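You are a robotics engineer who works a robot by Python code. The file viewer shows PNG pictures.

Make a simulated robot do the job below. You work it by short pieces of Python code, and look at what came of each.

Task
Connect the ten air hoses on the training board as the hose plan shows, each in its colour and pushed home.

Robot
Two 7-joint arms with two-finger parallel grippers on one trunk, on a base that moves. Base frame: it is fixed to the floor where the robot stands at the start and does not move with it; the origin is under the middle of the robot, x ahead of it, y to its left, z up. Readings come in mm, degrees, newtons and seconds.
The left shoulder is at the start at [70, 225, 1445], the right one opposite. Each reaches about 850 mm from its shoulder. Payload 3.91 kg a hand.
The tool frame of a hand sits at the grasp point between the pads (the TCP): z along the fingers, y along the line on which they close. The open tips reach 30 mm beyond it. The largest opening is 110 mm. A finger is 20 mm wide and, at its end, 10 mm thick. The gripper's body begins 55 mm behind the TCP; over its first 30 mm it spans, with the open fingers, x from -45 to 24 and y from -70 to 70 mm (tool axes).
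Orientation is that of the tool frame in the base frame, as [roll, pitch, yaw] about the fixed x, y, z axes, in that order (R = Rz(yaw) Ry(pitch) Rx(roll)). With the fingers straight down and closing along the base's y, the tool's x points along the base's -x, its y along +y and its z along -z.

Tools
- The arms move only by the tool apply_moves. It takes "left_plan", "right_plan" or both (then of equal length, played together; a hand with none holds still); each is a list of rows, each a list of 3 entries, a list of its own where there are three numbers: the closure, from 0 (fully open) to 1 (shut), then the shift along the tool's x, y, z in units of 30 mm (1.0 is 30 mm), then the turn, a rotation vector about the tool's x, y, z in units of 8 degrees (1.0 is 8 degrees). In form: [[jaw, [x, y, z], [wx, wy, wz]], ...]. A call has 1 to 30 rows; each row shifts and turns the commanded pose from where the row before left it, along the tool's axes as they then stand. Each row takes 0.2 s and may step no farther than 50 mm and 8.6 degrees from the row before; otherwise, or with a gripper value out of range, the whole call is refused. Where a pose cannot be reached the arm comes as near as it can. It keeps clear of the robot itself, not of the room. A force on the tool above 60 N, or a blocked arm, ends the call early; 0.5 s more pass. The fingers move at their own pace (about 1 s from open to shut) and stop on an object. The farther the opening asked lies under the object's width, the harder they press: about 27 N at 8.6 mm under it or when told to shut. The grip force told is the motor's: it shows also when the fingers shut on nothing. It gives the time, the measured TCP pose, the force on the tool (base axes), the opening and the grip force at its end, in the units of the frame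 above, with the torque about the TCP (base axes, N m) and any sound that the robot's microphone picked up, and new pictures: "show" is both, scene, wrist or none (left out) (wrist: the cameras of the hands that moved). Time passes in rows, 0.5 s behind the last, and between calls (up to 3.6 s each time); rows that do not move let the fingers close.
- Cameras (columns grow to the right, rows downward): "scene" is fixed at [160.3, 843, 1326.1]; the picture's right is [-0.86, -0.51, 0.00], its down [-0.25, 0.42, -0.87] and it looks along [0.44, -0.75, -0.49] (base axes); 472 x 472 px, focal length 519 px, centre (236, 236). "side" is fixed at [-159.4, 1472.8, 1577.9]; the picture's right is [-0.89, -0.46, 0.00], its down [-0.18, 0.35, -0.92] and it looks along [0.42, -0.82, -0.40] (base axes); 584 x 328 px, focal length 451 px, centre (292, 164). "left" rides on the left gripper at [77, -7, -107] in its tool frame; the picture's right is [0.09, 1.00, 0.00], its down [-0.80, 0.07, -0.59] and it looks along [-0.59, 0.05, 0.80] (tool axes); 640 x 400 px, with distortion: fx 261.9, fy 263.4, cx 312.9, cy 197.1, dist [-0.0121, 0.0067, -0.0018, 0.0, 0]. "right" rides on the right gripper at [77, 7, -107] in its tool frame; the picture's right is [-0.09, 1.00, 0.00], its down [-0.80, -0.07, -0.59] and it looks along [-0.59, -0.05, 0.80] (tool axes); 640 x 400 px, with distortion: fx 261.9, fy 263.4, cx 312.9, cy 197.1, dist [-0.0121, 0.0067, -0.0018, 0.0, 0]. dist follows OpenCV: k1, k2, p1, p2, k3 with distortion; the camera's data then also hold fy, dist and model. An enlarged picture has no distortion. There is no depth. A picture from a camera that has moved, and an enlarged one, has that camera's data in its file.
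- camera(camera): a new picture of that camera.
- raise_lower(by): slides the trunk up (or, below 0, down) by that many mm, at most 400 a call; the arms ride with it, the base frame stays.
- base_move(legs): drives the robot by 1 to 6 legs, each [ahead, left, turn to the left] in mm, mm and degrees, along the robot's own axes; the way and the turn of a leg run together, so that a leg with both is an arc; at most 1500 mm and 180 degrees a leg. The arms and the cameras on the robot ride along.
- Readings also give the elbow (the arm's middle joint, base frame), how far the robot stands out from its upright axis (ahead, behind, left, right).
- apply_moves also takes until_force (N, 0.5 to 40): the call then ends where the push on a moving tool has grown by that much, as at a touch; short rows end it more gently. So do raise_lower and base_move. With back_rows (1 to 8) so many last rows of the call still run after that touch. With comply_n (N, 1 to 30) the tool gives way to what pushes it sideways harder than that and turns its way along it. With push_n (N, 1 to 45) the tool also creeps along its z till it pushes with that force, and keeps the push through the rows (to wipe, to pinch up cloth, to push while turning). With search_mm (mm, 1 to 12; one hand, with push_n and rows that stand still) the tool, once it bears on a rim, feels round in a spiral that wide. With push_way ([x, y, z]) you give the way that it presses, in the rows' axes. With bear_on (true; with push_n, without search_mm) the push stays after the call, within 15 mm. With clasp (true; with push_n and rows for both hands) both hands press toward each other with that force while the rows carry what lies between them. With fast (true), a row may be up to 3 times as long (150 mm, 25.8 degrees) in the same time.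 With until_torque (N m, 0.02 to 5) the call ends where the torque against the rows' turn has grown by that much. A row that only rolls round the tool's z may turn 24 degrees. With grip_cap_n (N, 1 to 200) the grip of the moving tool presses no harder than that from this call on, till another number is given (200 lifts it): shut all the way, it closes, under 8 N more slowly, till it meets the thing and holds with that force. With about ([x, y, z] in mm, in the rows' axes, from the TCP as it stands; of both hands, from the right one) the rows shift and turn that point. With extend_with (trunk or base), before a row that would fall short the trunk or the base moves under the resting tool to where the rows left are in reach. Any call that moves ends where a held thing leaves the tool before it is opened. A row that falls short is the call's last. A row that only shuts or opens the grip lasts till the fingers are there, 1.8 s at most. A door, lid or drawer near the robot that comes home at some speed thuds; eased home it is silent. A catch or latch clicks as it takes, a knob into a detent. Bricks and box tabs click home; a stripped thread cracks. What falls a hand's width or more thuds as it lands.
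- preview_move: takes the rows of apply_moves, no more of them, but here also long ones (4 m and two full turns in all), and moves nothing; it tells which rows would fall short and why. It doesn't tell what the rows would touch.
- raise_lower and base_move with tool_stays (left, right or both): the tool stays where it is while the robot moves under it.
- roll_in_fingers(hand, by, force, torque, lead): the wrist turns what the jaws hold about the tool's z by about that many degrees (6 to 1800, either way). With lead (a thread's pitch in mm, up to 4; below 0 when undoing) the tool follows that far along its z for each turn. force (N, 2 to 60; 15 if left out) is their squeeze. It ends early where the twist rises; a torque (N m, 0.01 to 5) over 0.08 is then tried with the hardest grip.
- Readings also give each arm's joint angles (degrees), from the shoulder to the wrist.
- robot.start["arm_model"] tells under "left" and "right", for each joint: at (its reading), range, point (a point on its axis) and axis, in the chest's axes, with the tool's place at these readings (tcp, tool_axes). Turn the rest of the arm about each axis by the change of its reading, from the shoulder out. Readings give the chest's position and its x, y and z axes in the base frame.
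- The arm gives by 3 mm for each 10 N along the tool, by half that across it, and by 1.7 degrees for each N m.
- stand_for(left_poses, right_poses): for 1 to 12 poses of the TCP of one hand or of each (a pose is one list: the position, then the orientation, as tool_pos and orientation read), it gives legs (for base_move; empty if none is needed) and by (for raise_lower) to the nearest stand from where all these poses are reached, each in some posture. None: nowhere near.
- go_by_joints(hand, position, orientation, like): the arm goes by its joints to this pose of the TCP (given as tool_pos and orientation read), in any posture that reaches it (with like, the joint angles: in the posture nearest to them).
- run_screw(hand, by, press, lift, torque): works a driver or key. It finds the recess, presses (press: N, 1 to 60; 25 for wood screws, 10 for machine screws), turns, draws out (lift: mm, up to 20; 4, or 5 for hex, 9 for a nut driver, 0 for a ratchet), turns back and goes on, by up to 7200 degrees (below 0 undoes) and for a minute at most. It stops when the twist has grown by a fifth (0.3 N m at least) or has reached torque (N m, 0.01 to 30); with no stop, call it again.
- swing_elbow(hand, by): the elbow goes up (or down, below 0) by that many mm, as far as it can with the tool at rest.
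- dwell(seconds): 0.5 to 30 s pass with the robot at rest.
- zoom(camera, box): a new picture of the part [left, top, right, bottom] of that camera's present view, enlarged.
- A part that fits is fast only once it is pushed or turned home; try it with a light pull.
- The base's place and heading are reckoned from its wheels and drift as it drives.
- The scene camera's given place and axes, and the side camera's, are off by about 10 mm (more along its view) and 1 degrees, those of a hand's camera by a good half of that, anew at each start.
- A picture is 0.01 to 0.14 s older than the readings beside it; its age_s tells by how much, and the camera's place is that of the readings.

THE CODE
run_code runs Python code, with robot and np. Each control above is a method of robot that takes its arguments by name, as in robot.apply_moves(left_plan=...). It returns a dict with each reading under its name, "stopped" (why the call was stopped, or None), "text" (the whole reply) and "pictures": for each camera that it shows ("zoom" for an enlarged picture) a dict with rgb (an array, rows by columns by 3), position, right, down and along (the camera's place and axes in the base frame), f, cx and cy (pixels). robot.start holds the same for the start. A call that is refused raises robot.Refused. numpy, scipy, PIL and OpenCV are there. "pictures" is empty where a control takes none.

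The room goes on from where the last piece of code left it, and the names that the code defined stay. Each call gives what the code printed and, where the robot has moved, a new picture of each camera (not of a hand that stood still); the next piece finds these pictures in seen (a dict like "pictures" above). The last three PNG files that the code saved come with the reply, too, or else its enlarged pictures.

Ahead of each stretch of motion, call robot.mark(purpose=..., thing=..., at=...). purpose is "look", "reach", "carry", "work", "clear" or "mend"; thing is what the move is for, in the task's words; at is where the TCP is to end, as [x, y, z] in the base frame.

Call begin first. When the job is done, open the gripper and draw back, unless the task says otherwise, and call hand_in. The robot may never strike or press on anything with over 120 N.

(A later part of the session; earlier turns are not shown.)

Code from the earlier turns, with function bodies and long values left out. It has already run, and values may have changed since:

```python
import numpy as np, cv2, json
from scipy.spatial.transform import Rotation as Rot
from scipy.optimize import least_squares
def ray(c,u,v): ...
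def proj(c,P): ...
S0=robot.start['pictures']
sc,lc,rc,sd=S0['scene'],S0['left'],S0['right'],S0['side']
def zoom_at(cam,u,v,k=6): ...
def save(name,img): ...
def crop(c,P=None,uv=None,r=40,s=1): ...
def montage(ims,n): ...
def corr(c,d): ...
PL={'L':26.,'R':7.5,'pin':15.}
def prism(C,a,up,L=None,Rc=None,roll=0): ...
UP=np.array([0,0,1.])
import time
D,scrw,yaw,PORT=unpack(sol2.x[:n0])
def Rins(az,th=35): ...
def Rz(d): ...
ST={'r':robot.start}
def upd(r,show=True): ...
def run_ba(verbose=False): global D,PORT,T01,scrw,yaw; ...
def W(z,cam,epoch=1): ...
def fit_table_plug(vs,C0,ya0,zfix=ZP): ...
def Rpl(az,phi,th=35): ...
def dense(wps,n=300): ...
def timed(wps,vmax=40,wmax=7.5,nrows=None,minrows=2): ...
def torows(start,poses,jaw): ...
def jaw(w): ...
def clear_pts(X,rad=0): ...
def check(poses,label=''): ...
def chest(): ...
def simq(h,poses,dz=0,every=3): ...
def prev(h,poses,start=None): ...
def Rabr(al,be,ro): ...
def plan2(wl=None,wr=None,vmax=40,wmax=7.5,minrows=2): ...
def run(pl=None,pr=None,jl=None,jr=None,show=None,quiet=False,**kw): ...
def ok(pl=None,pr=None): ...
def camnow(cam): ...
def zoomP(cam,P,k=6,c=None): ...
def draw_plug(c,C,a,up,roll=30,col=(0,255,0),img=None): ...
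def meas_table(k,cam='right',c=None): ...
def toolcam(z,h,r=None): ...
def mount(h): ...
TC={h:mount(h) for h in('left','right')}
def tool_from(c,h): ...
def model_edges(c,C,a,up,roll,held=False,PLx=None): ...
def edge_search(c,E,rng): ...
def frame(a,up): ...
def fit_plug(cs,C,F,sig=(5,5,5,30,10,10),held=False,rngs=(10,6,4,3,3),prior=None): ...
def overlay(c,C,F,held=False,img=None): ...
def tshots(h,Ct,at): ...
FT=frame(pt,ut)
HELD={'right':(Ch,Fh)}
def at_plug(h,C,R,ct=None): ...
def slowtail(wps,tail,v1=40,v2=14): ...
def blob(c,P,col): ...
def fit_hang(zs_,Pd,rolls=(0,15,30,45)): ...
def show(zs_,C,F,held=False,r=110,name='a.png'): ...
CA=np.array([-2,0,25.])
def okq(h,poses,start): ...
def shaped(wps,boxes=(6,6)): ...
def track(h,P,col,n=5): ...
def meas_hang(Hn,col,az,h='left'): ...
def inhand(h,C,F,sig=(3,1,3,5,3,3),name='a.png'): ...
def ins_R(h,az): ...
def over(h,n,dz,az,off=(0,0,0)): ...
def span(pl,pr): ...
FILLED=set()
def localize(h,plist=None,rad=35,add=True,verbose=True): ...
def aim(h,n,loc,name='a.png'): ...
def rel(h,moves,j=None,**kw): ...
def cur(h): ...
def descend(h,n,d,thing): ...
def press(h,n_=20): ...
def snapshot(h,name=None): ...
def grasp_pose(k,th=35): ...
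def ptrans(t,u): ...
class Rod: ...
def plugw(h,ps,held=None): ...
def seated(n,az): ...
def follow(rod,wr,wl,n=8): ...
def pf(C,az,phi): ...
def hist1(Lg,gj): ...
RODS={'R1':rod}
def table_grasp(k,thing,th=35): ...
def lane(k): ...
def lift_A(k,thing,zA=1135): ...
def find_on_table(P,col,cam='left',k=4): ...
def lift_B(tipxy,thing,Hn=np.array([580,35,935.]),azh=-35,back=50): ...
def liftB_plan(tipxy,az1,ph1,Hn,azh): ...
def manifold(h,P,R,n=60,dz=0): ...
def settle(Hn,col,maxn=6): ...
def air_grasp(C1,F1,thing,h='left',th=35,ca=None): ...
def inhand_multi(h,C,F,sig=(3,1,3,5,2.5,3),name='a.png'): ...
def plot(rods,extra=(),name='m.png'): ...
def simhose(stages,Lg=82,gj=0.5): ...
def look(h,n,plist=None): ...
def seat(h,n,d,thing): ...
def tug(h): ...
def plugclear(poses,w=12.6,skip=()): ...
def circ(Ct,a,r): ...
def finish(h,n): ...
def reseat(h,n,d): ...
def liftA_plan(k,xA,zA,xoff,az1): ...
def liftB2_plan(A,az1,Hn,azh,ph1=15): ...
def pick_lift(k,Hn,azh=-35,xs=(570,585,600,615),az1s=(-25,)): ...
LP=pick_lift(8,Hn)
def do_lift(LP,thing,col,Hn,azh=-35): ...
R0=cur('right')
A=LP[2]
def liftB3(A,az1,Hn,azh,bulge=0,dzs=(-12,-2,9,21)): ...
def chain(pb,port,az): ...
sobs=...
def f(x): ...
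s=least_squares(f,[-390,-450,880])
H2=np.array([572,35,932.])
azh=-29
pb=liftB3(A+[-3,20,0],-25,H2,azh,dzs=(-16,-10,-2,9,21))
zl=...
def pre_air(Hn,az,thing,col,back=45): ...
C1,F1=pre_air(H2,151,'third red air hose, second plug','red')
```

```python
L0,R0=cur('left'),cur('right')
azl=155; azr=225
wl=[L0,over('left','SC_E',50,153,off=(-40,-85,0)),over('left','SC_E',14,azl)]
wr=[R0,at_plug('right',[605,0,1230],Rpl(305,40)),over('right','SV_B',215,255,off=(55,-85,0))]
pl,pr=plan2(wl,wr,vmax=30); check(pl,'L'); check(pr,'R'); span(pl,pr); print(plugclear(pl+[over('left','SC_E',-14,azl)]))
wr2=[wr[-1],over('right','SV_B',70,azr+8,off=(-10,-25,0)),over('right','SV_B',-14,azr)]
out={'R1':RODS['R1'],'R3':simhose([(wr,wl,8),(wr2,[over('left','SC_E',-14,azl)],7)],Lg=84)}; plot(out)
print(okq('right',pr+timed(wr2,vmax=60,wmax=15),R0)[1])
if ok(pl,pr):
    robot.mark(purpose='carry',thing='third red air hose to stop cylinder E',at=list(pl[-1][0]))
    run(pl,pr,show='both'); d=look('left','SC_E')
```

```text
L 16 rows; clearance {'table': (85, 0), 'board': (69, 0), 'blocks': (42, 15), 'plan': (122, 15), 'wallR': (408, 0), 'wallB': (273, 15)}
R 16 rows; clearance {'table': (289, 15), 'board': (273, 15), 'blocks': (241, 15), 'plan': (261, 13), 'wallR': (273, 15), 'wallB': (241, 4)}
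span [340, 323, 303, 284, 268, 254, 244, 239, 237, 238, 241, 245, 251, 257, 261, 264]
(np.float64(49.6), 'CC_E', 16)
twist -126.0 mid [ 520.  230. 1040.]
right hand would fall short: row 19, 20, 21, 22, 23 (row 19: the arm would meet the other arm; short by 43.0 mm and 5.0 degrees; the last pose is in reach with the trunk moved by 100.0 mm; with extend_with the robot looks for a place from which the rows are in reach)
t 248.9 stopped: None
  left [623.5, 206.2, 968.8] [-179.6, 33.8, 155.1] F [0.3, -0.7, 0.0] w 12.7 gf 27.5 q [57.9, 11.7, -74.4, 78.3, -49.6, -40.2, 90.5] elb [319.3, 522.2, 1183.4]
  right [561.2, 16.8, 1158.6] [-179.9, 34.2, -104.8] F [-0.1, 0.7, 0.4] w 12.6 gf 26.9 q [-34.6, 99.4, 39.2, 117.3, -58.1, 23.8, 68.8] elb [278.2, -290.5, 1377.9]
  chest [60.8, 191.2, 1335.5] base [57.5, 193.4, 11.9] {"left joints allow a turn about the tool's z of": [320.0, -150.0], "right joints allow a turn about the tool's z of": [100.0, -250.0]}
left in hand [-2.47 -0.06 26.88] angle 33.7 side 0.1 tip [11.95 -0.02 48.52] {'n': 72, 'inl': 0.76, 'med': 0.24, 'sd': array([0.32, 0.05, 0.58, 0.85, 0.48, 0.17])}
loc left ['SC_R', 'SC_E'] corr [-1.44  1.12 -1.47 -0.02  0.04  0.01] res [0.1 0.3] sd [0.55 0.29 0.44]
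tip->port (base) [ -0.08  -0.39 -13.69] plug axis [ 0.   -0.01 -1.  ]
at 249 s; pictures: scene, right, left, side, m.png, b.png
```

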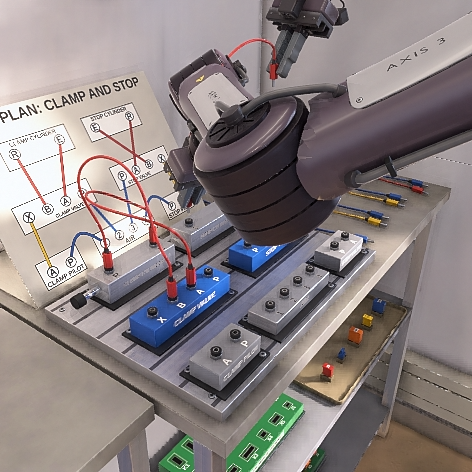

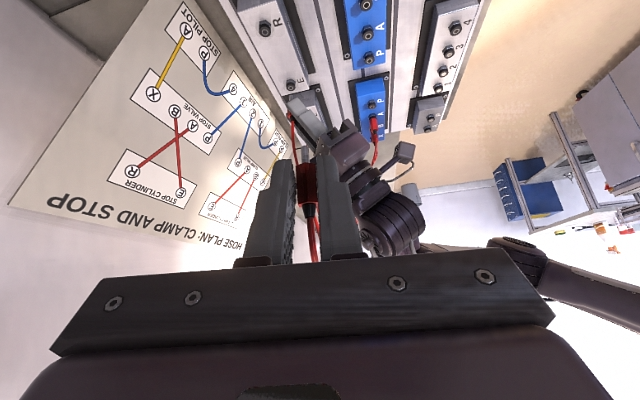

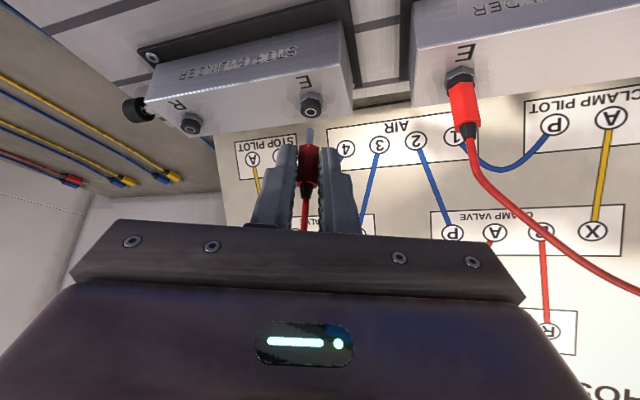

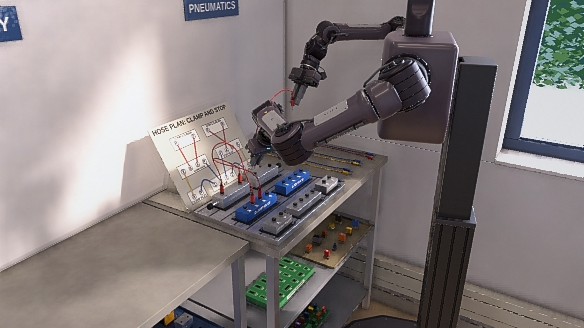

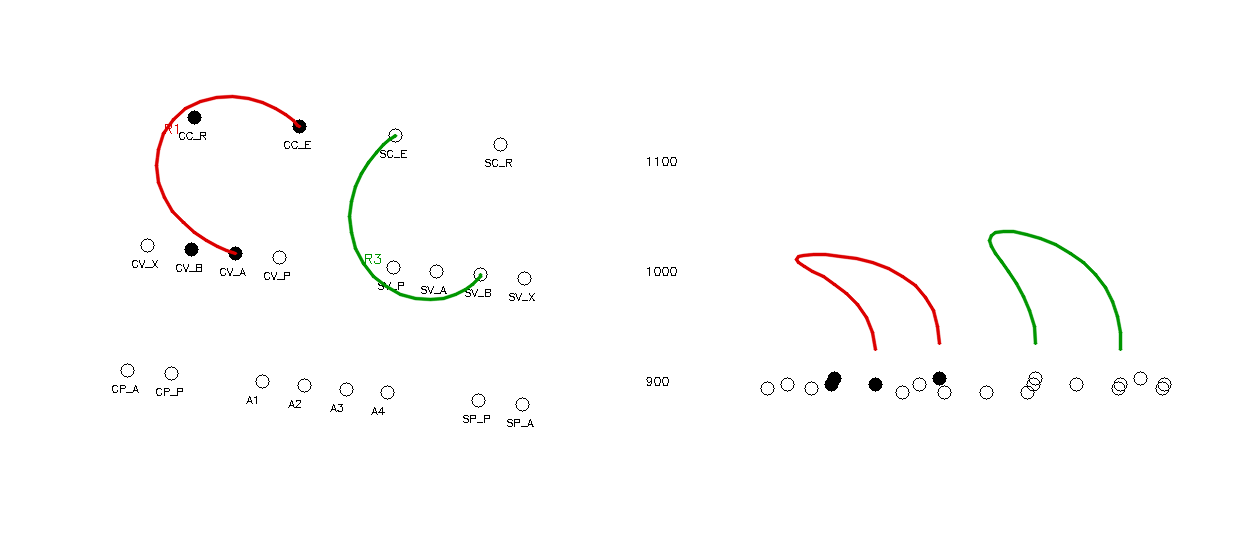

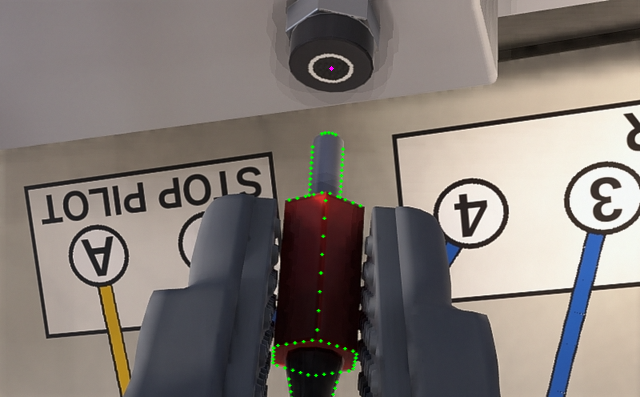

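```python
def tug(h):
    F=np.array(ST['r'][h+'_force'])
    r=rel(h,[[0,0,3.5],[0,0,2.5]]+[[0,0,1.5]]*7,until_force=float(F[2]+2.5)); r['_tug']=bool(r['stopped']); return r
def finish(h,n):
    ims=[snapshot(h)]; done=False
    r=press(h); ims.append(snapshot(h))
    if r.get('heard'):
        z0=cur(h)[0][2]; r=tug(h); ims.append(snapshot(h)); done=r['_tug'] and cur(h)[0][2]-z0<3
    save('a.png',montage(ims,len(ims))); print('SEATED' if done else 'NOT CONFIRMED',n)
    if done: FILLED.add(n)
    return done
def rimview(h,n,plist=None):
    inhand(h,*HELD[h],sig=(1,1,1,3,1.5,2),name=None)
    loc=localize(h,[k for k in (plist or PORT) if k!=n],add=False,verbose=False); d,ax=aim(h,n,loc)
    p,R,o=loc; z=zoom_at(h,307,150,k=6); c=toolcam(z,h); im=cv2.resize(z['rgb'][40:280,200:440],None,fx=3,fy=3,interpolation=cv2.INTER_CUBIC); Ch,Fh=HELD[h]
    for X,col in((circ(R.T@(PORT[n]-p),R.T@UP,3.42),(255,0,255)),(circ(Ch+26*Fh[:,0],Fh[:,0],1.7),(0,255,0))):
        cv2.polylines(im,[(((proj(c,X)-[200,40])+0.5)*3-0.5).round().astype(np.int32)],False,col,1,cv2.LINE_AA)
    save('a.png',im); return d
def seat(h,n,d,thing):
    dep=descend(h,n,d,thing)
    if dep>6: return finish(h,n)
    print('ON THE RIM'); ST['d']=rimview(h,n); return False
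seat('left','SC_E',d,'third red air hose into stop cylinder E')
```

```text
t 251.0 stop: stopped in row 7 (left hand): the force on the tool changed by as much as was asked; the commanded pose now lies on the row's line, as far along as the tool got | moved [ -0.83  -0.08 -22.69] turn [-0.29 -0.3  -0.12] F [2.4, -0.9, -1.2] T [-0.01, -0.01, 0.0] w 12.7 {'stopped in row 7 (left hand)': "the force on the tool changed by as much as was asked; the commanded pose now lies on the row's line, as far along as the tool got"}
depth ~9.0
t 252.4 stop: None | moved [ 0.59  0.64 -6.23] turn [ 0.16 -0.42  0.16] F [-0.3, 1.1, 18.1] T [-0.02, -0.12, -0.04] w 12.7 {'left_mean force': [0.0, 0.43, 11.19], 'right_mean force': [-0.23, 0.05, -0.3], 'heard': 'snap'}
t 254.5 stop: None | moved [ 0.08 -0.34  0.77] turn [ 0.12  0.85 -0.18] F [4.6, -4.7, -10.4] T [-0.15, -0.04, 0.0] w 12.7 {}
NOT CONFIRMED SC_E
at 254 s; pictures: scene, left, side, a.png
```

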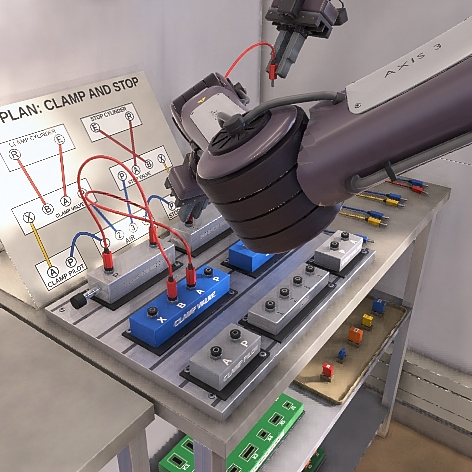

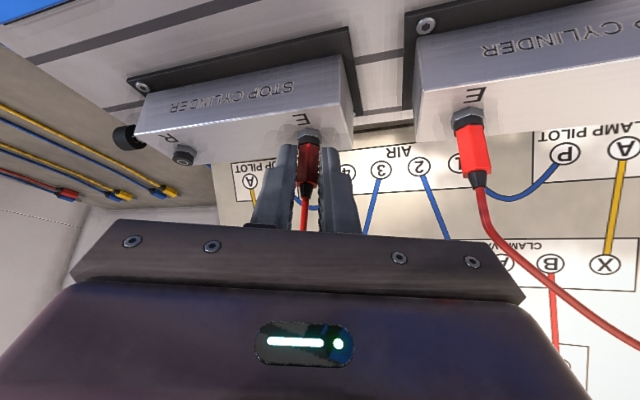

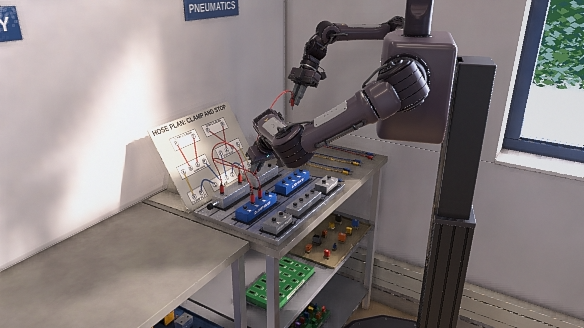

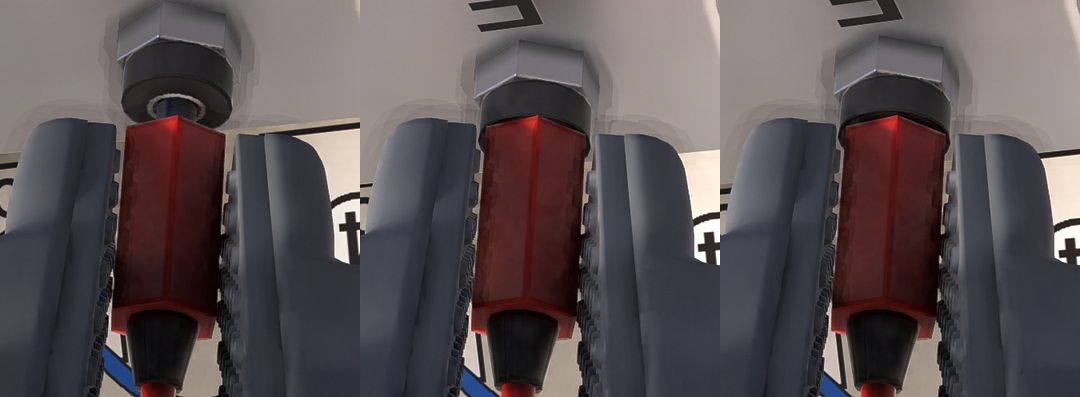

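```python
FILLED.add('SC_E')
def tug(h):
    F=np.array(ST['r'][h+'_force']); up=(F[2]+3.5)/1.75
    r=rel(h,[[0,0,up/3]]*3+[[0,0,0]]*2)
    if r[h+'_force'][2]>-1.5: r=rel(h,[[0,0,(r[h+'_force'][2]+3.5)/1.5],[0,0,0]])
    r['_tug']=r[h+'_force'][2]<-1.2; return r
L0,R0=cur('left'),cur('right')
base=simhose([(wr,wl,8),([R0],[L0],1)],Lg=84)
out={}
for name,azr,off in(('a',225,(0,-70,0)),('b',200,(40,-80,0)),('c',260,(30,-90,0)),('d',225,(60,-60,0))):
    w=[R0,over('right','SV_B',45,azr+5,off=off),over('right','SV_B',-14,azr)]
    r_=follow(base.copy(),[plugw('right',x) for x in w],[seated('SC_E',155)],8); out[name]=r_; print(name,np.degrees(r_.tw).round(0),r_.X[12].round(0))
plot(out)
```

```text
twist -77.0 mid [ 603.  157. 1111.]
a -126.0 [ 520.  230. 1040.]
b -103.0 [ 522.  229. 1042.]
c -157.0 [ 517.  231. 1037.]
d -126.0 [ 520.  230. 1040.]
at 254 s; pictures: m.png
```

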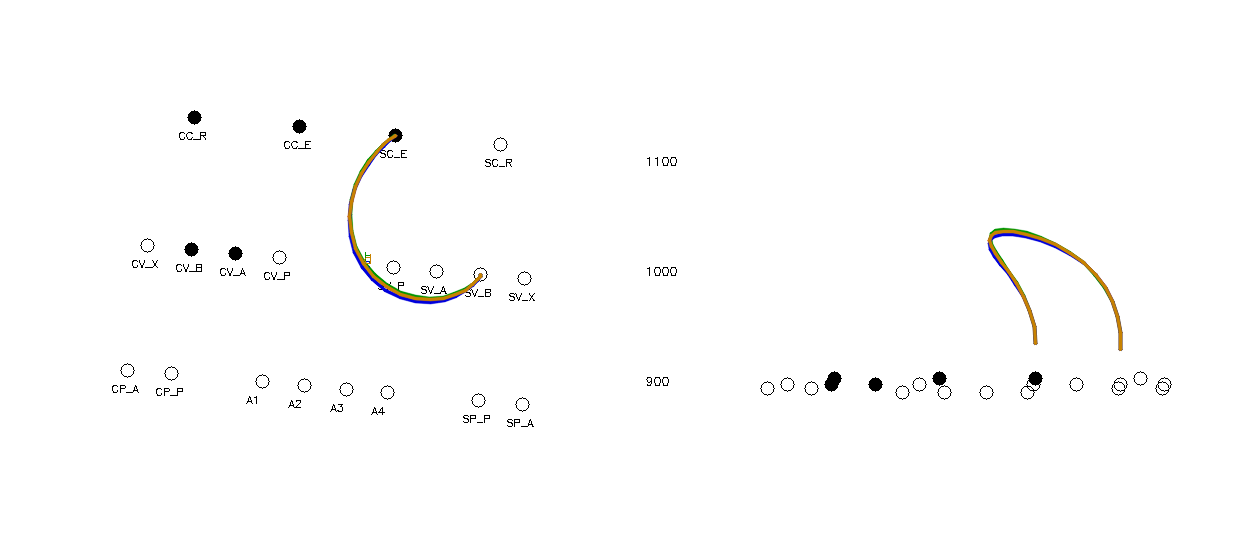

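```python
azr=210
wl=[L0,(L0[0]-L0[1][:,2]*45,L0[1]),(np.array([490,265,1050.]),Rins(152)),(np.array([425,335,1060.]),Rins(148))]
wr=[R0,over('right','SV_B',80,azr+12,off=(10,-40,0)),over('right','SV_B',14,azr)]
pl=[L0]+timed(wl,vmax=34); pr=timed(wr,vmax=30); n=max(len(pl)+3,len(pr)+3); pl=pl+[pl[-1]]*(n-len(pl)); pr=[R0]*(n-len(pr))+pr
check(pl,'L'); check(pr,'R'); print(plugclear(pl,26,skip=['SC_E']),plugclear(pr))
if ok(pl,pr):
    robot.mark(purpose='carry',thing='third red air hose to stop valve B',at=list(pr[-1][0]))
    run(pl,pr,jl=[jaw(26)]*5+[jaw(40)]*(len(pl)-5),show='both'); d=look('right','SV_B')
```

```text
L 15 rows; clearance {'table': (71, 0), 'board': (55, 0), 'blocks': (15, 0), 'plan': (107, 0), 'wallR': (569, 0), 'wallB': (271, 0)}
R 15 rows; clearance {'table': (88, 14), 'board': (72, 14), 'blocks': (39, 14), 'plan': (219, 14), 'wallR': (271, 0), 'wallB': (285, 4)}
(np.float64(46.8), 'CC_E', 0) (np.float64(136.9), 'SC_E', 14)
t 259.9 stopped: None
  left [425.3, 336.1, 1064.9] [179.8, 35.2, 148.2] F [-0.1, -0.9, -0.1] w 39.8 gf 0.0 q [57.4, 53.7, -67.9, 136.4, -66.4, -34.7, 111.7] elb [194.2, 685.2, 1240.0]
  right [491.9, 115.4, 958.8] [179.9, 34.2, -149.8] F [0.0, -0.1, -0.5] w 12.6 gf 26.9 q [-66.6, 143.2, 20.5, 129.1, -8.6, -40.1, 132.2] elb [431.3, -140.8, 1417.5]
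  chest [59.1, 193.8, 1336.0] base [57.5, 193.4, 11.9] {"left joints allow a turn about the tool's z of": [290.0, -60.0], "right joints allow a turn about the tool's z of": [40.0, -300.0]}
right in hand [-6.47  0.28 25.21] angle 34.9 side -0.4 tip [ 8.39  0.09 46.55] {'n': 74, 'inl': 0.74, 'med': 0.39, 'sd': array([0.26, 0.06, 0.59, 1.17, 0.54, 0.16])}
loc right ['CV_P', 'SV_X', 'SV_B', 'SV_A', 'SV_P', 'A2'] corr [-1.53 -1.17 -1.25  0.1   0.08  0.02] res [0.9 1.  0.2 0.4 0.4 0.5] sd [0.38 0.13 0.27]
tip->port (base) [  2.34  -0.65 -13.48] plug axis [-0.01 -0.01 -1.  ]
at 260 s; pictures: scene, right, left, side, b.png
```

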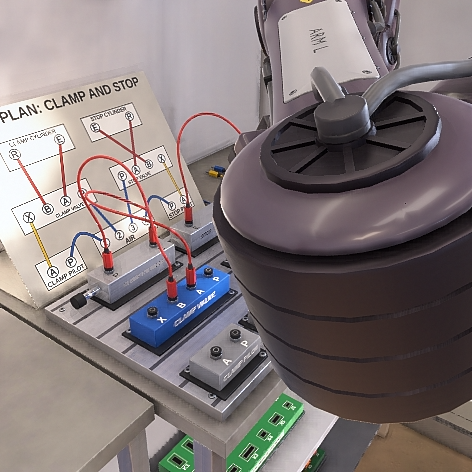

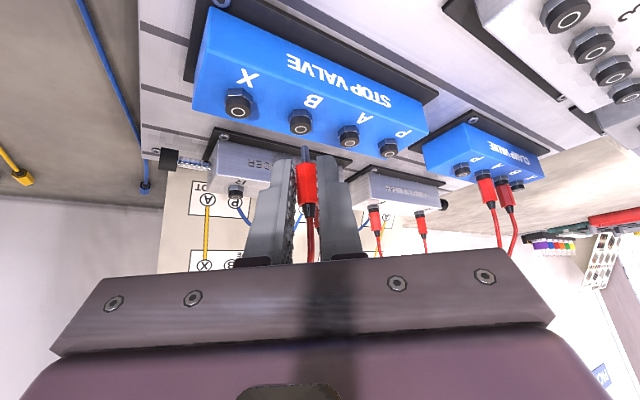

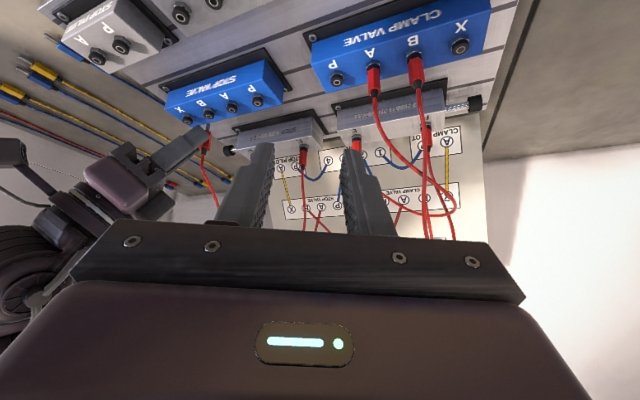

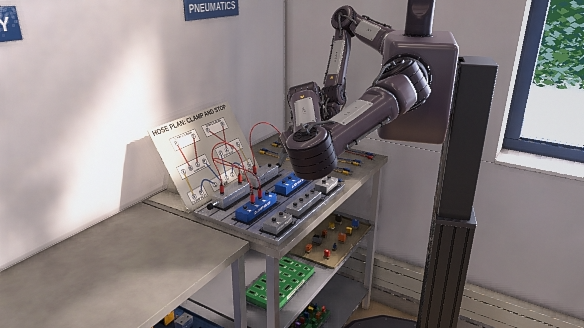

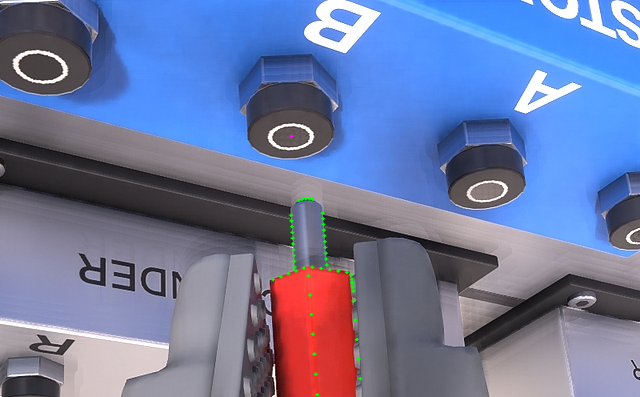

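```python
def worldcam(z,h,loc):
    c=toolcam(z,h); p,R=loc[:2]; o=dict(c); o['position']=p+R@c['position']
    for k in('right','down','along'): o[k]=R@c[k]
    return o
def stereo(h,n,name='a.png'):
    o='left' if h=='right' else 'right'; la=localize(h,add=False,verbose=False); lb=localize(o,add=True,verbose=False)
    Ch,Fh=HELD[h]; C,F=la[0]+la[1]@Ch,la[1]@Fh
    ca=worldcam(zoom_at(h,*proj(corr({**S0[h],**TC[h]},D[h]),Ch+5*Fh[:,0]),k=4.8),h,la)
    cb=worldcam(zoom_at(o,*proj(camnow(o),C+F[:,0]*15),k=6),o,lb)
    # side view: only the pin's outline is used
    E=[e for e in model_edges(cb,C,F[:,0],F[:,2],30) if e[2][0]=='p']; tg,nn,good=edge_search(cb,E,7); u=proj(cb,np.array([e[0] for e in E]))
    sdir=np.cross(F[:,0],cb['position']-C); sdir/=np.linalg.norm(sdir); J=proj(cb,C+sdir)-proj(cb,C)
    sh=((tg-u)*nn).sum(1)/(nn@J); print('side shift',sh.round(1),'along',sdir)
    save(name,crop({**cb,'rgb':overlay(cb,C,F)},C+F[:,0]*22,r=90,s=4)); return np.median(sh[good]),sdir,la
R0=cur('right')
print(okq('right',[(R0[0]+[2,0,-k],R0[1]) for k in(10,20,30,40)],R0)[1])
sh,sdir,la=stereo('right','SV_B'); print(sh)
```

```text
right hand would fall short: row 1, 2, 3, 4 (row 1: joint 1, 2 at its end (1 is at the shoulder); short by 4.0 mm and 0.0 degrees; another posture of the arm reaches the last pose; with extend_with the robot looks for a place from which the rows are in reach)
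loc right ['CV_P', 'SV_X', 'SV_B', 'SV_A', 'SV_P', 'A2'] corr [-1.53 -1.17 -1.25  0.1   0.08  0.02] res [0.9 1.  0.2 0.4 0.4 0.5] sd [0.38 0.13 0.27]
loc left ['CV_P', 'CV_X', 'SV_X', 'SV_B', 'SV_A', 'SV_P', 'SP_A', 'SP_P', 'A4'] corr [-1.99  0.56  0.25 -0.04  0.06 -0.04] res [0.3 0.2 0.1 0.1 0.3 0.3 0.4 0.2 0.2] sd [0.33 0.25 0.2 ]
side shift [-0.3  1.4  1.  -0.  -1.2 -1.4  0.2  0.1 -1.3  0.2 -0.8 -1.3 -1.3 -1.4 -1.4 -1.4 -1.4 -1.4 -1.4 -1.4] along [ 0.82  0.58 -0.01]
-0.39622160367154335
at 260 s; pictures: scene, side, a.png
```

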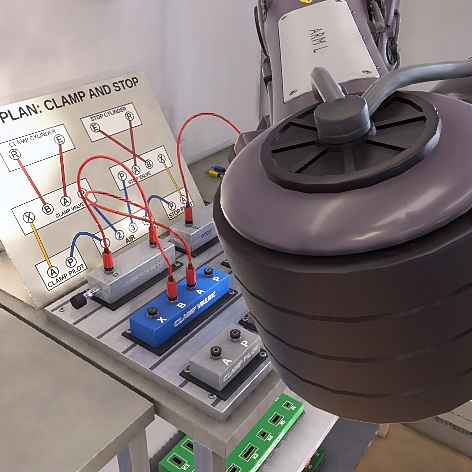

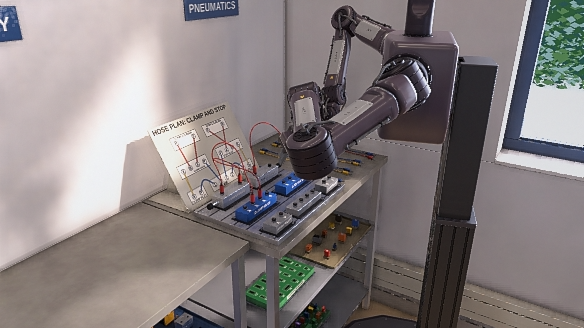

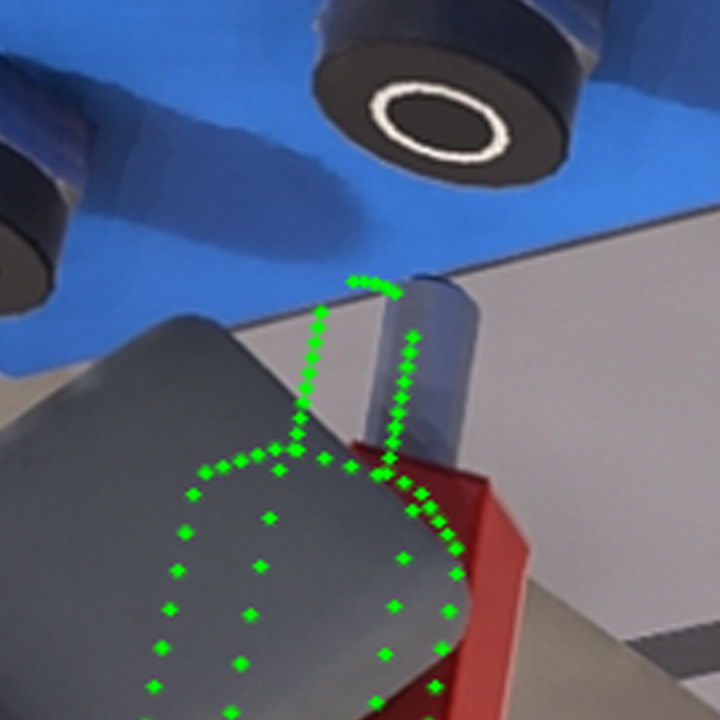

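```python
for az in(225,240,255):
    p=timed([R0,over('right','SV_B',12,az)])+[over('right','SV_B',-k,az) for k in(0,12,26)]; print(az,okq('right',p,R0)[1][:160])
lb=localize('left',add=False,verbose=False); cn=camnow('left'); ims=[]; SEAT=[]
for n,az in(('CV_A',108),('CV_B',205)):
    cb=worldcam(zoom_at('left',*proj(cn,PORT[n]+[0,0,16]),k=6),'left',lb); C,F=seated(n,az); SEAT.append((cb,C,F))
    ims.append(crop({**cb,'rgb':overlay(cb,C,F)},C+[0,0,3],r=150,s=2))
save('a.png',montage(ims,2))
z=zoom_at('right',306,182,k=4.4); c=toolcam(z,'right'); save('b.png',cv2.resize(overlay(c,*HELD['right'],True)[:,200:440],None,fx=2.4,fy=2.4,interpolation=cv2.INTER_CUBIC))
```

```text
225 right hand would fall short: row 6, 7 (row 6: joint 1, 2 at its end (1 is at the shoulder); short by 7.0 mm and 0.0 degrees; another posture of the arm reaches 
240 right hand would fall short: row 9 (row 9: joint 1, 2 at its end (1 is at the shoulder); short by 13.0 mm and 0.0 degrees; another posture of the arm reaches th
255 right hand would fall short: row 11 (row 11: joint 1, 2 at its end (1 is at the shoulder); short by 10.0 mm and 0.0 degrees; another posture of the arm reaches 
loc left ['CV_P', 'CV_X', 'SV_X', 'SV_B', 'SV_A', 'SV_P', 'SP_A', 'SP_P', 'A4'] corr [-1.99  0.56  0.25 -0.04  0.06 -0.04] res [0.3 0.2 0.1 0.1 0.3 0.3 0.4 0.2 0.2] sd [0.33 0.25 0.2 ]
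at 260 s; pictures: scene, side, a.png, b.png
```

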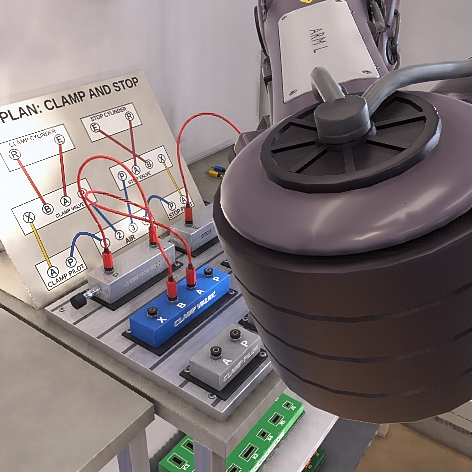

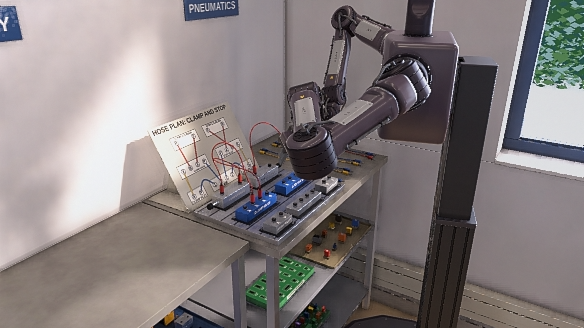

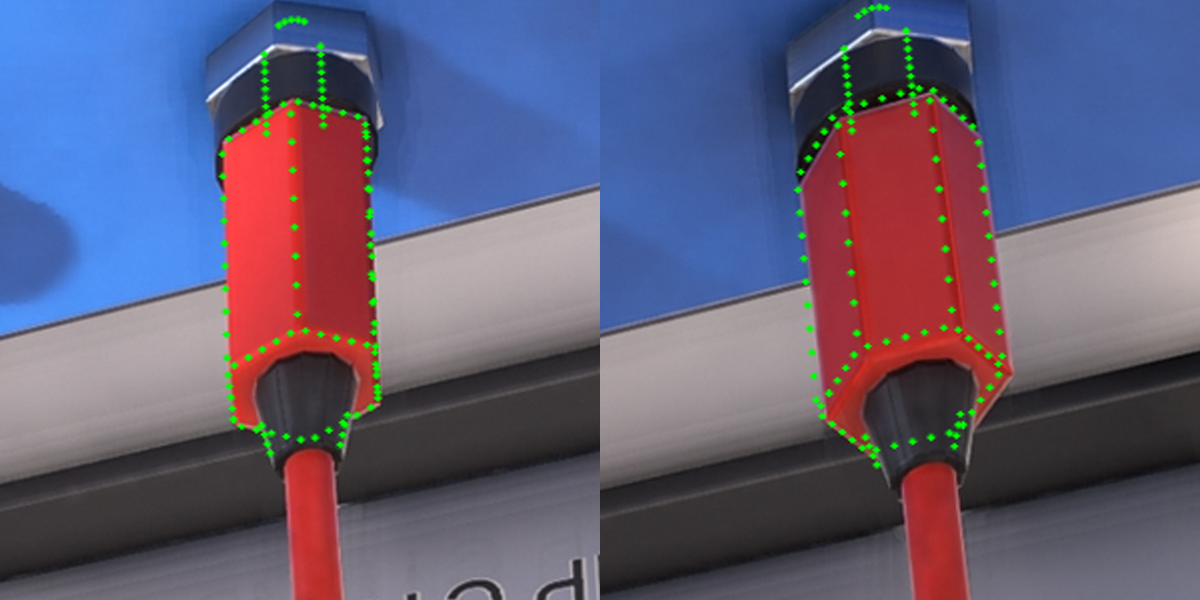

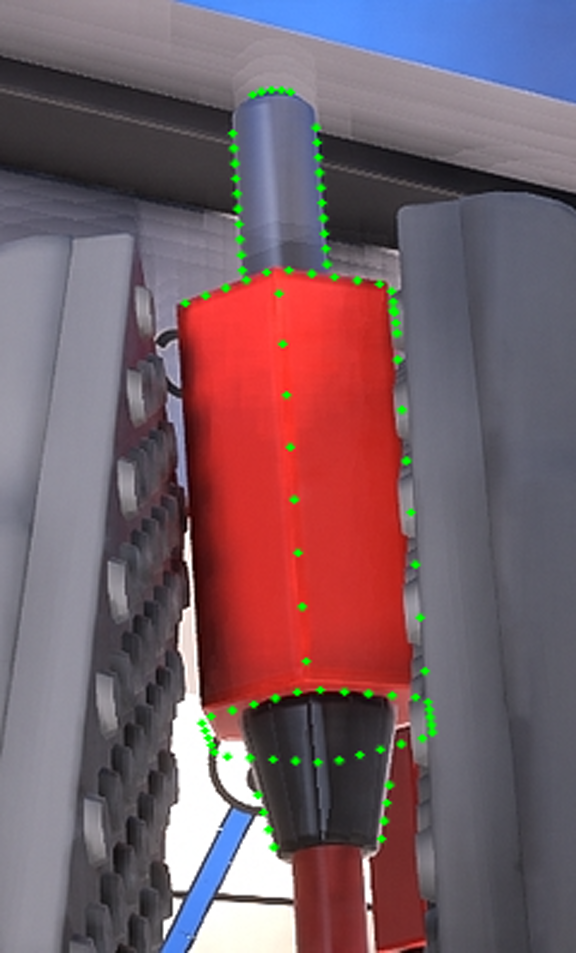

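```python
PL.update(rh=2.0)
def model_edges(c,C,a,up,roll,held=False,PLx=None,pin=True):
    q=PLx or PL; o=c['position']; a=a/np.linalg.norm(a); V=prism(C,a,up,q['L'],q['R'],roll); F,B=V[:6],V[6:]; out=[]
    vis=[((F[i]+F[(i+1)%6]+B[i]+B[(i+1)%6])/4-C)@(o-(F[i]+F[(i+1)%6]+B[i]+B[(i+1)%6])/4)/np.linalg.norm(o-C)/6 for i in range(6)]
    fv=a@(o-F[0])>0; bv=a@(o-B[0])<0
    s=np.cross(a,o-C); s/=np.linalg.norm(s); w=np.cross(s,a)
    def seg(p,r,n,tag,hide=0):
        for t in (np.arange(n)+.5)/n:
            X=p+(r-p)*t
            if abs((X-C)@s)>=hide and not(held and abs((X-C)@s)>5.3): out.append((X,r-p,tag))
    for i in range(6):
        j=(i+1)%6
        if vis[i]>0.2: seg(F[i],F[j],7,'f'); seg(B[i],B[j],7,'b')
        elif bv and vis[i]<-0.2: seg(B[i],B[j],7,'h',hide=4.6)
        if vis[i]>0.2 and vis[i-1]>0.2: seg(F[i],B[i],8,'m')
        elif (vis[i]>0)!=(vis[i-1]>0) and not held: seg(F[i],B[i],10,'s')
    for sg in(-1,1):
        if pin and held!='seat' and not c.get('seat'): seg(C+a*(q['L']/2+3.5)+sg*s*q['rp'],C+a*(q['tip']-q['ch']-.3)+sg*s*q['rp'],10,'p')
        seg(C-a*(q['L']/2+3)+sg*s*(q['rb0']+(q['rb1']-q['rb0'])*3/(q['lb']-q['L']/2)),C-a*(q['lb']-.7)+sg*s*q['rb1'],4,'k')
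    for t in np.radians(np.linspace(-42,42,9)):
        e=np.cos(t)*w+np.sin(t)*s
        if pin and not c.get('seat'): e2=np.cos(t)*w*(-1 if fv else 1)+np.sin(t)*s; out.append((C+a*q['tip']+q['rt']*e2,np.cross(a,e2),'t'))
        if bv:
            out.append((C-a*q['lb']+q['rh']*e,np.cross(a,e),'e')); out.append((C-a*q['L']/2+q['rb0']*e,np.cross(a,e),'r'))
    return out
lb=localize('left',add=False,verbose=False); cn=camnow('left'); SEAT=[]
for n,az in(('CV_A',108),('CV_B',205)):
    cb=worldcam(zoom_at('left',*proj(cn,PORT[n]+[0,0,16]),k=6),'left',lb); cb['seat']=True; C,F=seated(n,az); SEAT.append([cb,C+[0,0,1.0*(n=='CV_B')],F,n])
keys_=['L','R','rb0','rb1','lb']
for rng in(5,4,3,3):
    dat=[]
    for cb,C,F,n in SEAT:
        E=model_edges(cb,C,F[:,0],F[:,2],30); tg,nn,good=edge_search(cb,E,rng); dat.append((tg,nn,good))
    def f(x):
        q={**PL,**dict(zip(keys_,x[:5]))}; r=[]
        for i,((cb,C,F,n),(tg,nn,good)) in enumerate(zip(SEAT,dat)):
            y=x[5+6*i:11+6*i]; Fn=F@Rot.from_rotvec(np.radians(y[3:])).as_matrix(); Cn=C+y[:3]
            E=model_edges(cb,Cn,Fn[:,0],Fn[:,2],30,PLx=q)
            r.append((((proj(cb,np.array([e[0] for e in E]))-tg)*nn).sum(1)*good) if len(E)==len(tg) else np.full(len(tg),3.))
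            r.append(((Cn+12*Fn[:,0]-PORT[n])[:2])/0.3); r.append(Fn[:2,0]/0.025)
        return np.concatenate(r)
    s=least_squares(f,np.r_[[PL[k] for k in keys_],np.zeros(12)],loss='cauchy',diff_step=None,max_nfev=15)
    PL.update(dict(zip(keys_,s.x[:5].tolist())))
    for i,S_ in enumerate(SEAT):
        y=s.x[5+6*i:11+6*i]; S_[1]=S_[1]+y[:3]; S_[2]=S_[2]@Rot.from_rotvec(np.radians(y[3:])).as_matrix()
print({k:round(v,2) for k,v in PL.items()},np.median(np.abs(s.fun)))
for cb,C,F,n in SEAT: print(n,'front face - port',C+PL['L']/2*F[:,0]-PORT[n],F[:,0])
save('a.png',montage([crop({**cb,'rgb':overlay(cb,C,F)},C+[0,0,3],r=150,s=2) for cb,C,F,n in SEAT],2))
```

```text
loc left ['CV_P', 'CV_X', 'SV_X', 'SV_B', 'SV_A', 'SV_P', 'SP_A', 'SP_P', 'A4'] corr [-1.99  0.56  0.25 -0.04  0.05 -0.04] res [0.3 0.2 0.1 0.1 0.3 0.3 0.4 0.2 0.2] sd [0.33 0.25 0.2 ]
{'L': 24.03, 'R': 6.96, 'pin': 15.0, 'rp': 2.42, 'tip': 26.0, 'rt': 1.7, 'ch': 0.9, 'rb0': 4.02, 'rb1': 2.79, 'lb': 20.3, 'rh': 2.0} 0.36589192107890267
CV_A front face - port [ 0.01  0.11 -0.13] [ 0. -0. -1.]
CV_B front face - port [-0.16  0.23  0.85] [-0.   -0.01 -1.  ]
at 260 s; pictures: a.png
```

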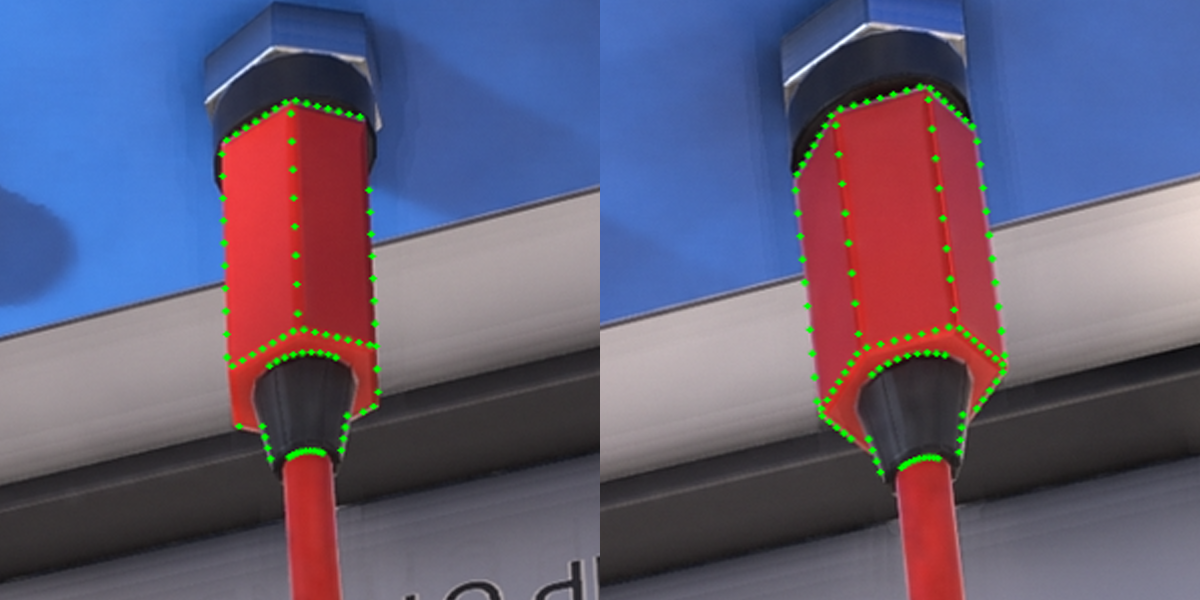

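```python
PL.update(L=24.,R=6.95,rb0=4.0,rb1=2.8,lb=20.25)
def tshots(h,Ct,at):
    c0=corr({**S0[h],**TC[h]},D[h]); return [toolcam(zoom_at(h,*proj(c0,Ct+at*2.0),k=4.5),h)]
def inhand(h,C,F,sig=(4,1,4,5,0.5,3),name='a.png',starts=(-3,-1.5,0,1.5,3),quiet=False,cs=None):
    cs=cs or tshots(h,C,F[:,0]); out=[]; o=cs[0]['position']; v=(C-o)/np.linalg.norm(C-o)
    for da in starts:
        for dv in(-2,1,4):
            Ch,Fh,info=fit_plug(cs,C+F[:,0]*da+v*dv,F,sig=sig,held=True,prior=(C,F),rngs=(7,4,3,3)); out.append((info['inl']*info['n']-info['med']*10,Ch,Fh,info))
    out.sort(key=lambda t:-t[0]); _,Ch,Fh,info=out[0]
    print(h,'in hand',Ch,'angle %.1f side %.1f'%(np.degrees(np.arctan2(Fh[0,0],Fh[2,0])),np.degrees(np.arcsin(Fh[1,0]))),'tip',Ch+26*Fh[:,0],info,[round(float((t[1]-Ch)@v),1) for t in out[1:5]])
    if name: save(name,cv2.resize(overlay(cs[0],Ch,Fh,True)[:,200:440],None,fx=2,fy=2,interpolation=cv2.INTER_CUBIC))
    HELD[h]=(Ch,Fh); return Ch,Fh
t0=time.time(); inhand('right',np.array([-7.5,0,26.5]),FT,name='b.png',starts=(-1,1)); print(time.time()-t0)
def stereo(h,n,name='a.png',la=None):
    o='left' if h=='right' else 'right'; la=la or localize(h,add=False,verbose=False); lb=localize(o,add=False,verbose=False)
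    Ch,Fh=HELD[h]; C,F=la[0]+la[1]@Ch,la[1]@Fh
    cb=worldcam(zoom_at(o,*proj(camnow(o),C+F[:,0]*15),k=6),o,lb)
    sdir=np.cross(F[:,0],cb['position']-C); sdir/=np.linalg.norm(sdir); J=proj(cb,C+sdir)-proj(cb,C); best=None
    for s0 in np.arange(-4,4.1,0.8):
        Cs=C+s0*sdir; E=[e for e in model_edges(cb,Cs,F[:,0],F[:,2],30) if e[2]=='p']; tg,nn,good=edge_search(cb,E,3); u=proj(cb,np.array([e[0] for e in E]))
        sh=((tg-u)*nn).sum(1)/(nn@J)
        if good[:10].sum()<3 or good[10:].sum()<3: continue
        a,b=np.median(sh[:10][good[:10]]),np.median(sh[10:][good[10:]]); m=(a+b)/2; sc_=(good&(np.abs(sh-m)<0.25)).sum()
        if best is None or sc_>best[0]: best=(sc_,s0+m,a-b)
    print('side view shift',best,'along',sdir); Cs=C+best[1]*sdir
    save(name,crop({**cb,'rgb':overlay(cb,Cs,F)},C+F[:,0]*22,r=90,s=3)); return best[1],sdir,la
sh,sdir,la=stereo('right','SV_B'); d,ax=aim('right','SV_B',la)
```

```text
right in hand [-8.52 -0.03 29.22] angle 35.3 side -0.2 tip [ 6.49 -0.11 50.45] {'n': 77, 'inl': 0.86, 'med': 0.48, 'sd': array([0.24, 0.07, 0.59, 1.45, 0.42, 0.19])} [-0.0, -0.0, -4.5, -2.0]
5.256003141403198
loc right ['CV_P', 'SV_X', 'SV_B', 'SV_A', 'SV_P', 'A2'] corr [-1.52 -1.17 -1.25  0.1   0.08  0.02] res [0.9 1.  0.2 0.4 0.4 0.5] sd [0.38 0.13 0.27]
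loc left ['CV_P', 'CV_X', 'SV_X', 'SV_B', 'SV_A', 'SV_P', 'SP_A', 'SP_P', 'A4'] corr [-1.99  0.56  0.25 -0.04  0.05 -0.04] res [0.3 0.2 0.1 0.1 0.3 0.3 0.4 0.2 0.2] sd [0.33 0.25 0.2 ]
side view shift (np.int64(20), np.float64(-0.49195215094999556), np.float64(-0.020309488612144655)) along [ 0.81  0.59 -0.02]
tip->port (base) [ -1.01  -2.39 -11.32] plug axis [-0.02 -0.01 -1.  ]
at 260 s; pictures: b.png, a.png
```

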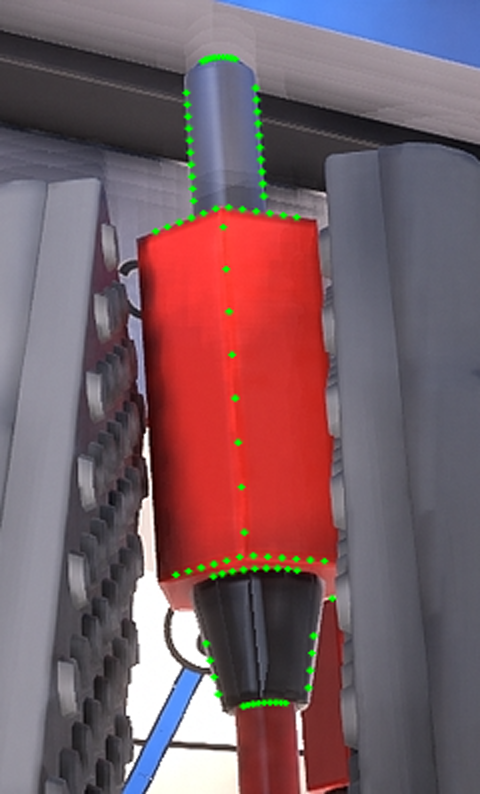

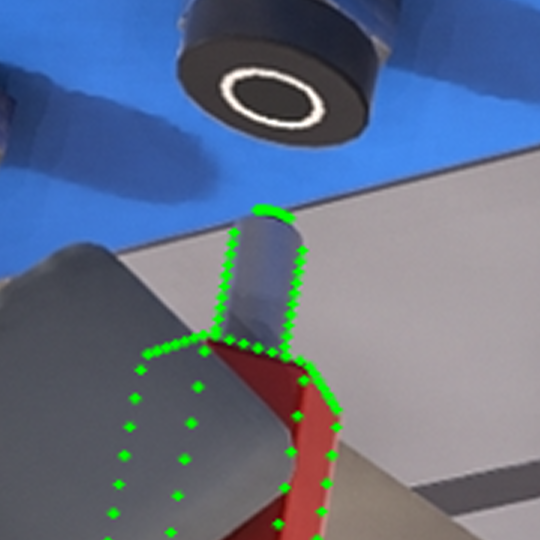

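```python
Ch,Fh=HELD['right']; v=Ch-np.array([80,3,-104.]); v/=np.linalg.norm(v); HELD['right']=(Ch-0.5*v,Fh)
robot.mark(purpose='carry',thing='third red air hose to stop valve B',at=list(cur('right')[0]))
upd(robot.raise_lower(by=-45,tool_stays='both'))
R0=cur('right'); print(okq('right',[(R0[0]+[0,0,-k],R0[1]) for k in(10,20,30,40)],R0)[1])
def look(h,n,plist=None,refit=True):
    if refit: inhand(h,*HELD[h],sig=(1.5,1,1.5,3,0.5,2),name=None,starts=(0,))
    loc=localize(h,plist,verbose=False); d,ax=aim(h,n,loc); ST['loc']=loc
    p,R,o=loc; z=zoom_at(h,308,160,k=3.4); c=toolcam(z,h); im=overlay(c,*HELD[h],True); Pt=R.T@(PORT[n]-p); cv2.circle(im,tuple(int(round(v)) for v in proj(c,Pt)),2,(255,0,255),-1); save('b.png',im)
    return d
d=look('right','SV_B'); sh,sdir,la=stereo('right','SV_B',la=ST['loc'])
```

```text
t 261.4 stopped: None
  left [425.8, 335.8, 1065.4] [179.8, 35.3, 148.2] F [-0.1, -0.4, -0.3] w 39.8 gf 0.0 q [65.2, 51.4, -64.0, 138.9, -76.3, -27.5, 122.6] elb [216.1, 684.3, 1217.6]
  right [491.9, 115.1, 958.8] [179.9, 34.1, -149.8] F [-0.2, 0.2, -0.3] w 12.6 gf 26.7 q [-56.4, 141.1, 21.0, 134.8, -16.6, -36.5, 137.9] elb [410.6, -148.3, 1407.8]
  chest [58.9, 193.6, 1289.9] base [57.5, 193.4, 11.9] {}
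every row is in reach
right in hand [-8.61 -0.04 29.38] angle 35.5 side -0.1 tip [ 6.48 -0.11 50.55] {'n': 78, 'inl': 0.87, 'med': 0.49, 'sd': array([0.23, 0.07, 0.55, 1.24, 0.41, 0.18])} [0.0, 0.0]
loc right ['CV_P', 'SV_X', 'SV_B', 'SV_A', 'SV_P', 'A2'] corr [-1.61 -1.16 -1.17  0.1   0.03 -0.  ] res [0.6 0.9 0.3 0.5 0.6 0.5] sd [0.37 0.13 0.25]
tip->port (base) [ -1.    -2.08 -11.31] plug axis [-0.02 -0.01 -1.  ]
loc left ['CV_P', 'CV_X', 'SV_X', 'SV_B', 'SV_A', 'SV_P', 'SP_A', 'SP_P', 'A4'] corr [-2.1   0.55  0.19 -0.02  0.07 -0.03] res [0.2 0.1 0.2 0.1 0.2 0.3 0.1 0.4 0.3] sd [0.33 0.25 0.2 ]
side view shift (np.int64(20), np.float64(-0.516384732201363), np.float64(-0.02000560572388499)) along [ 0.81  0.59 -0.02]
at 261 s; pictures: scene, side, b.png, a.png
```

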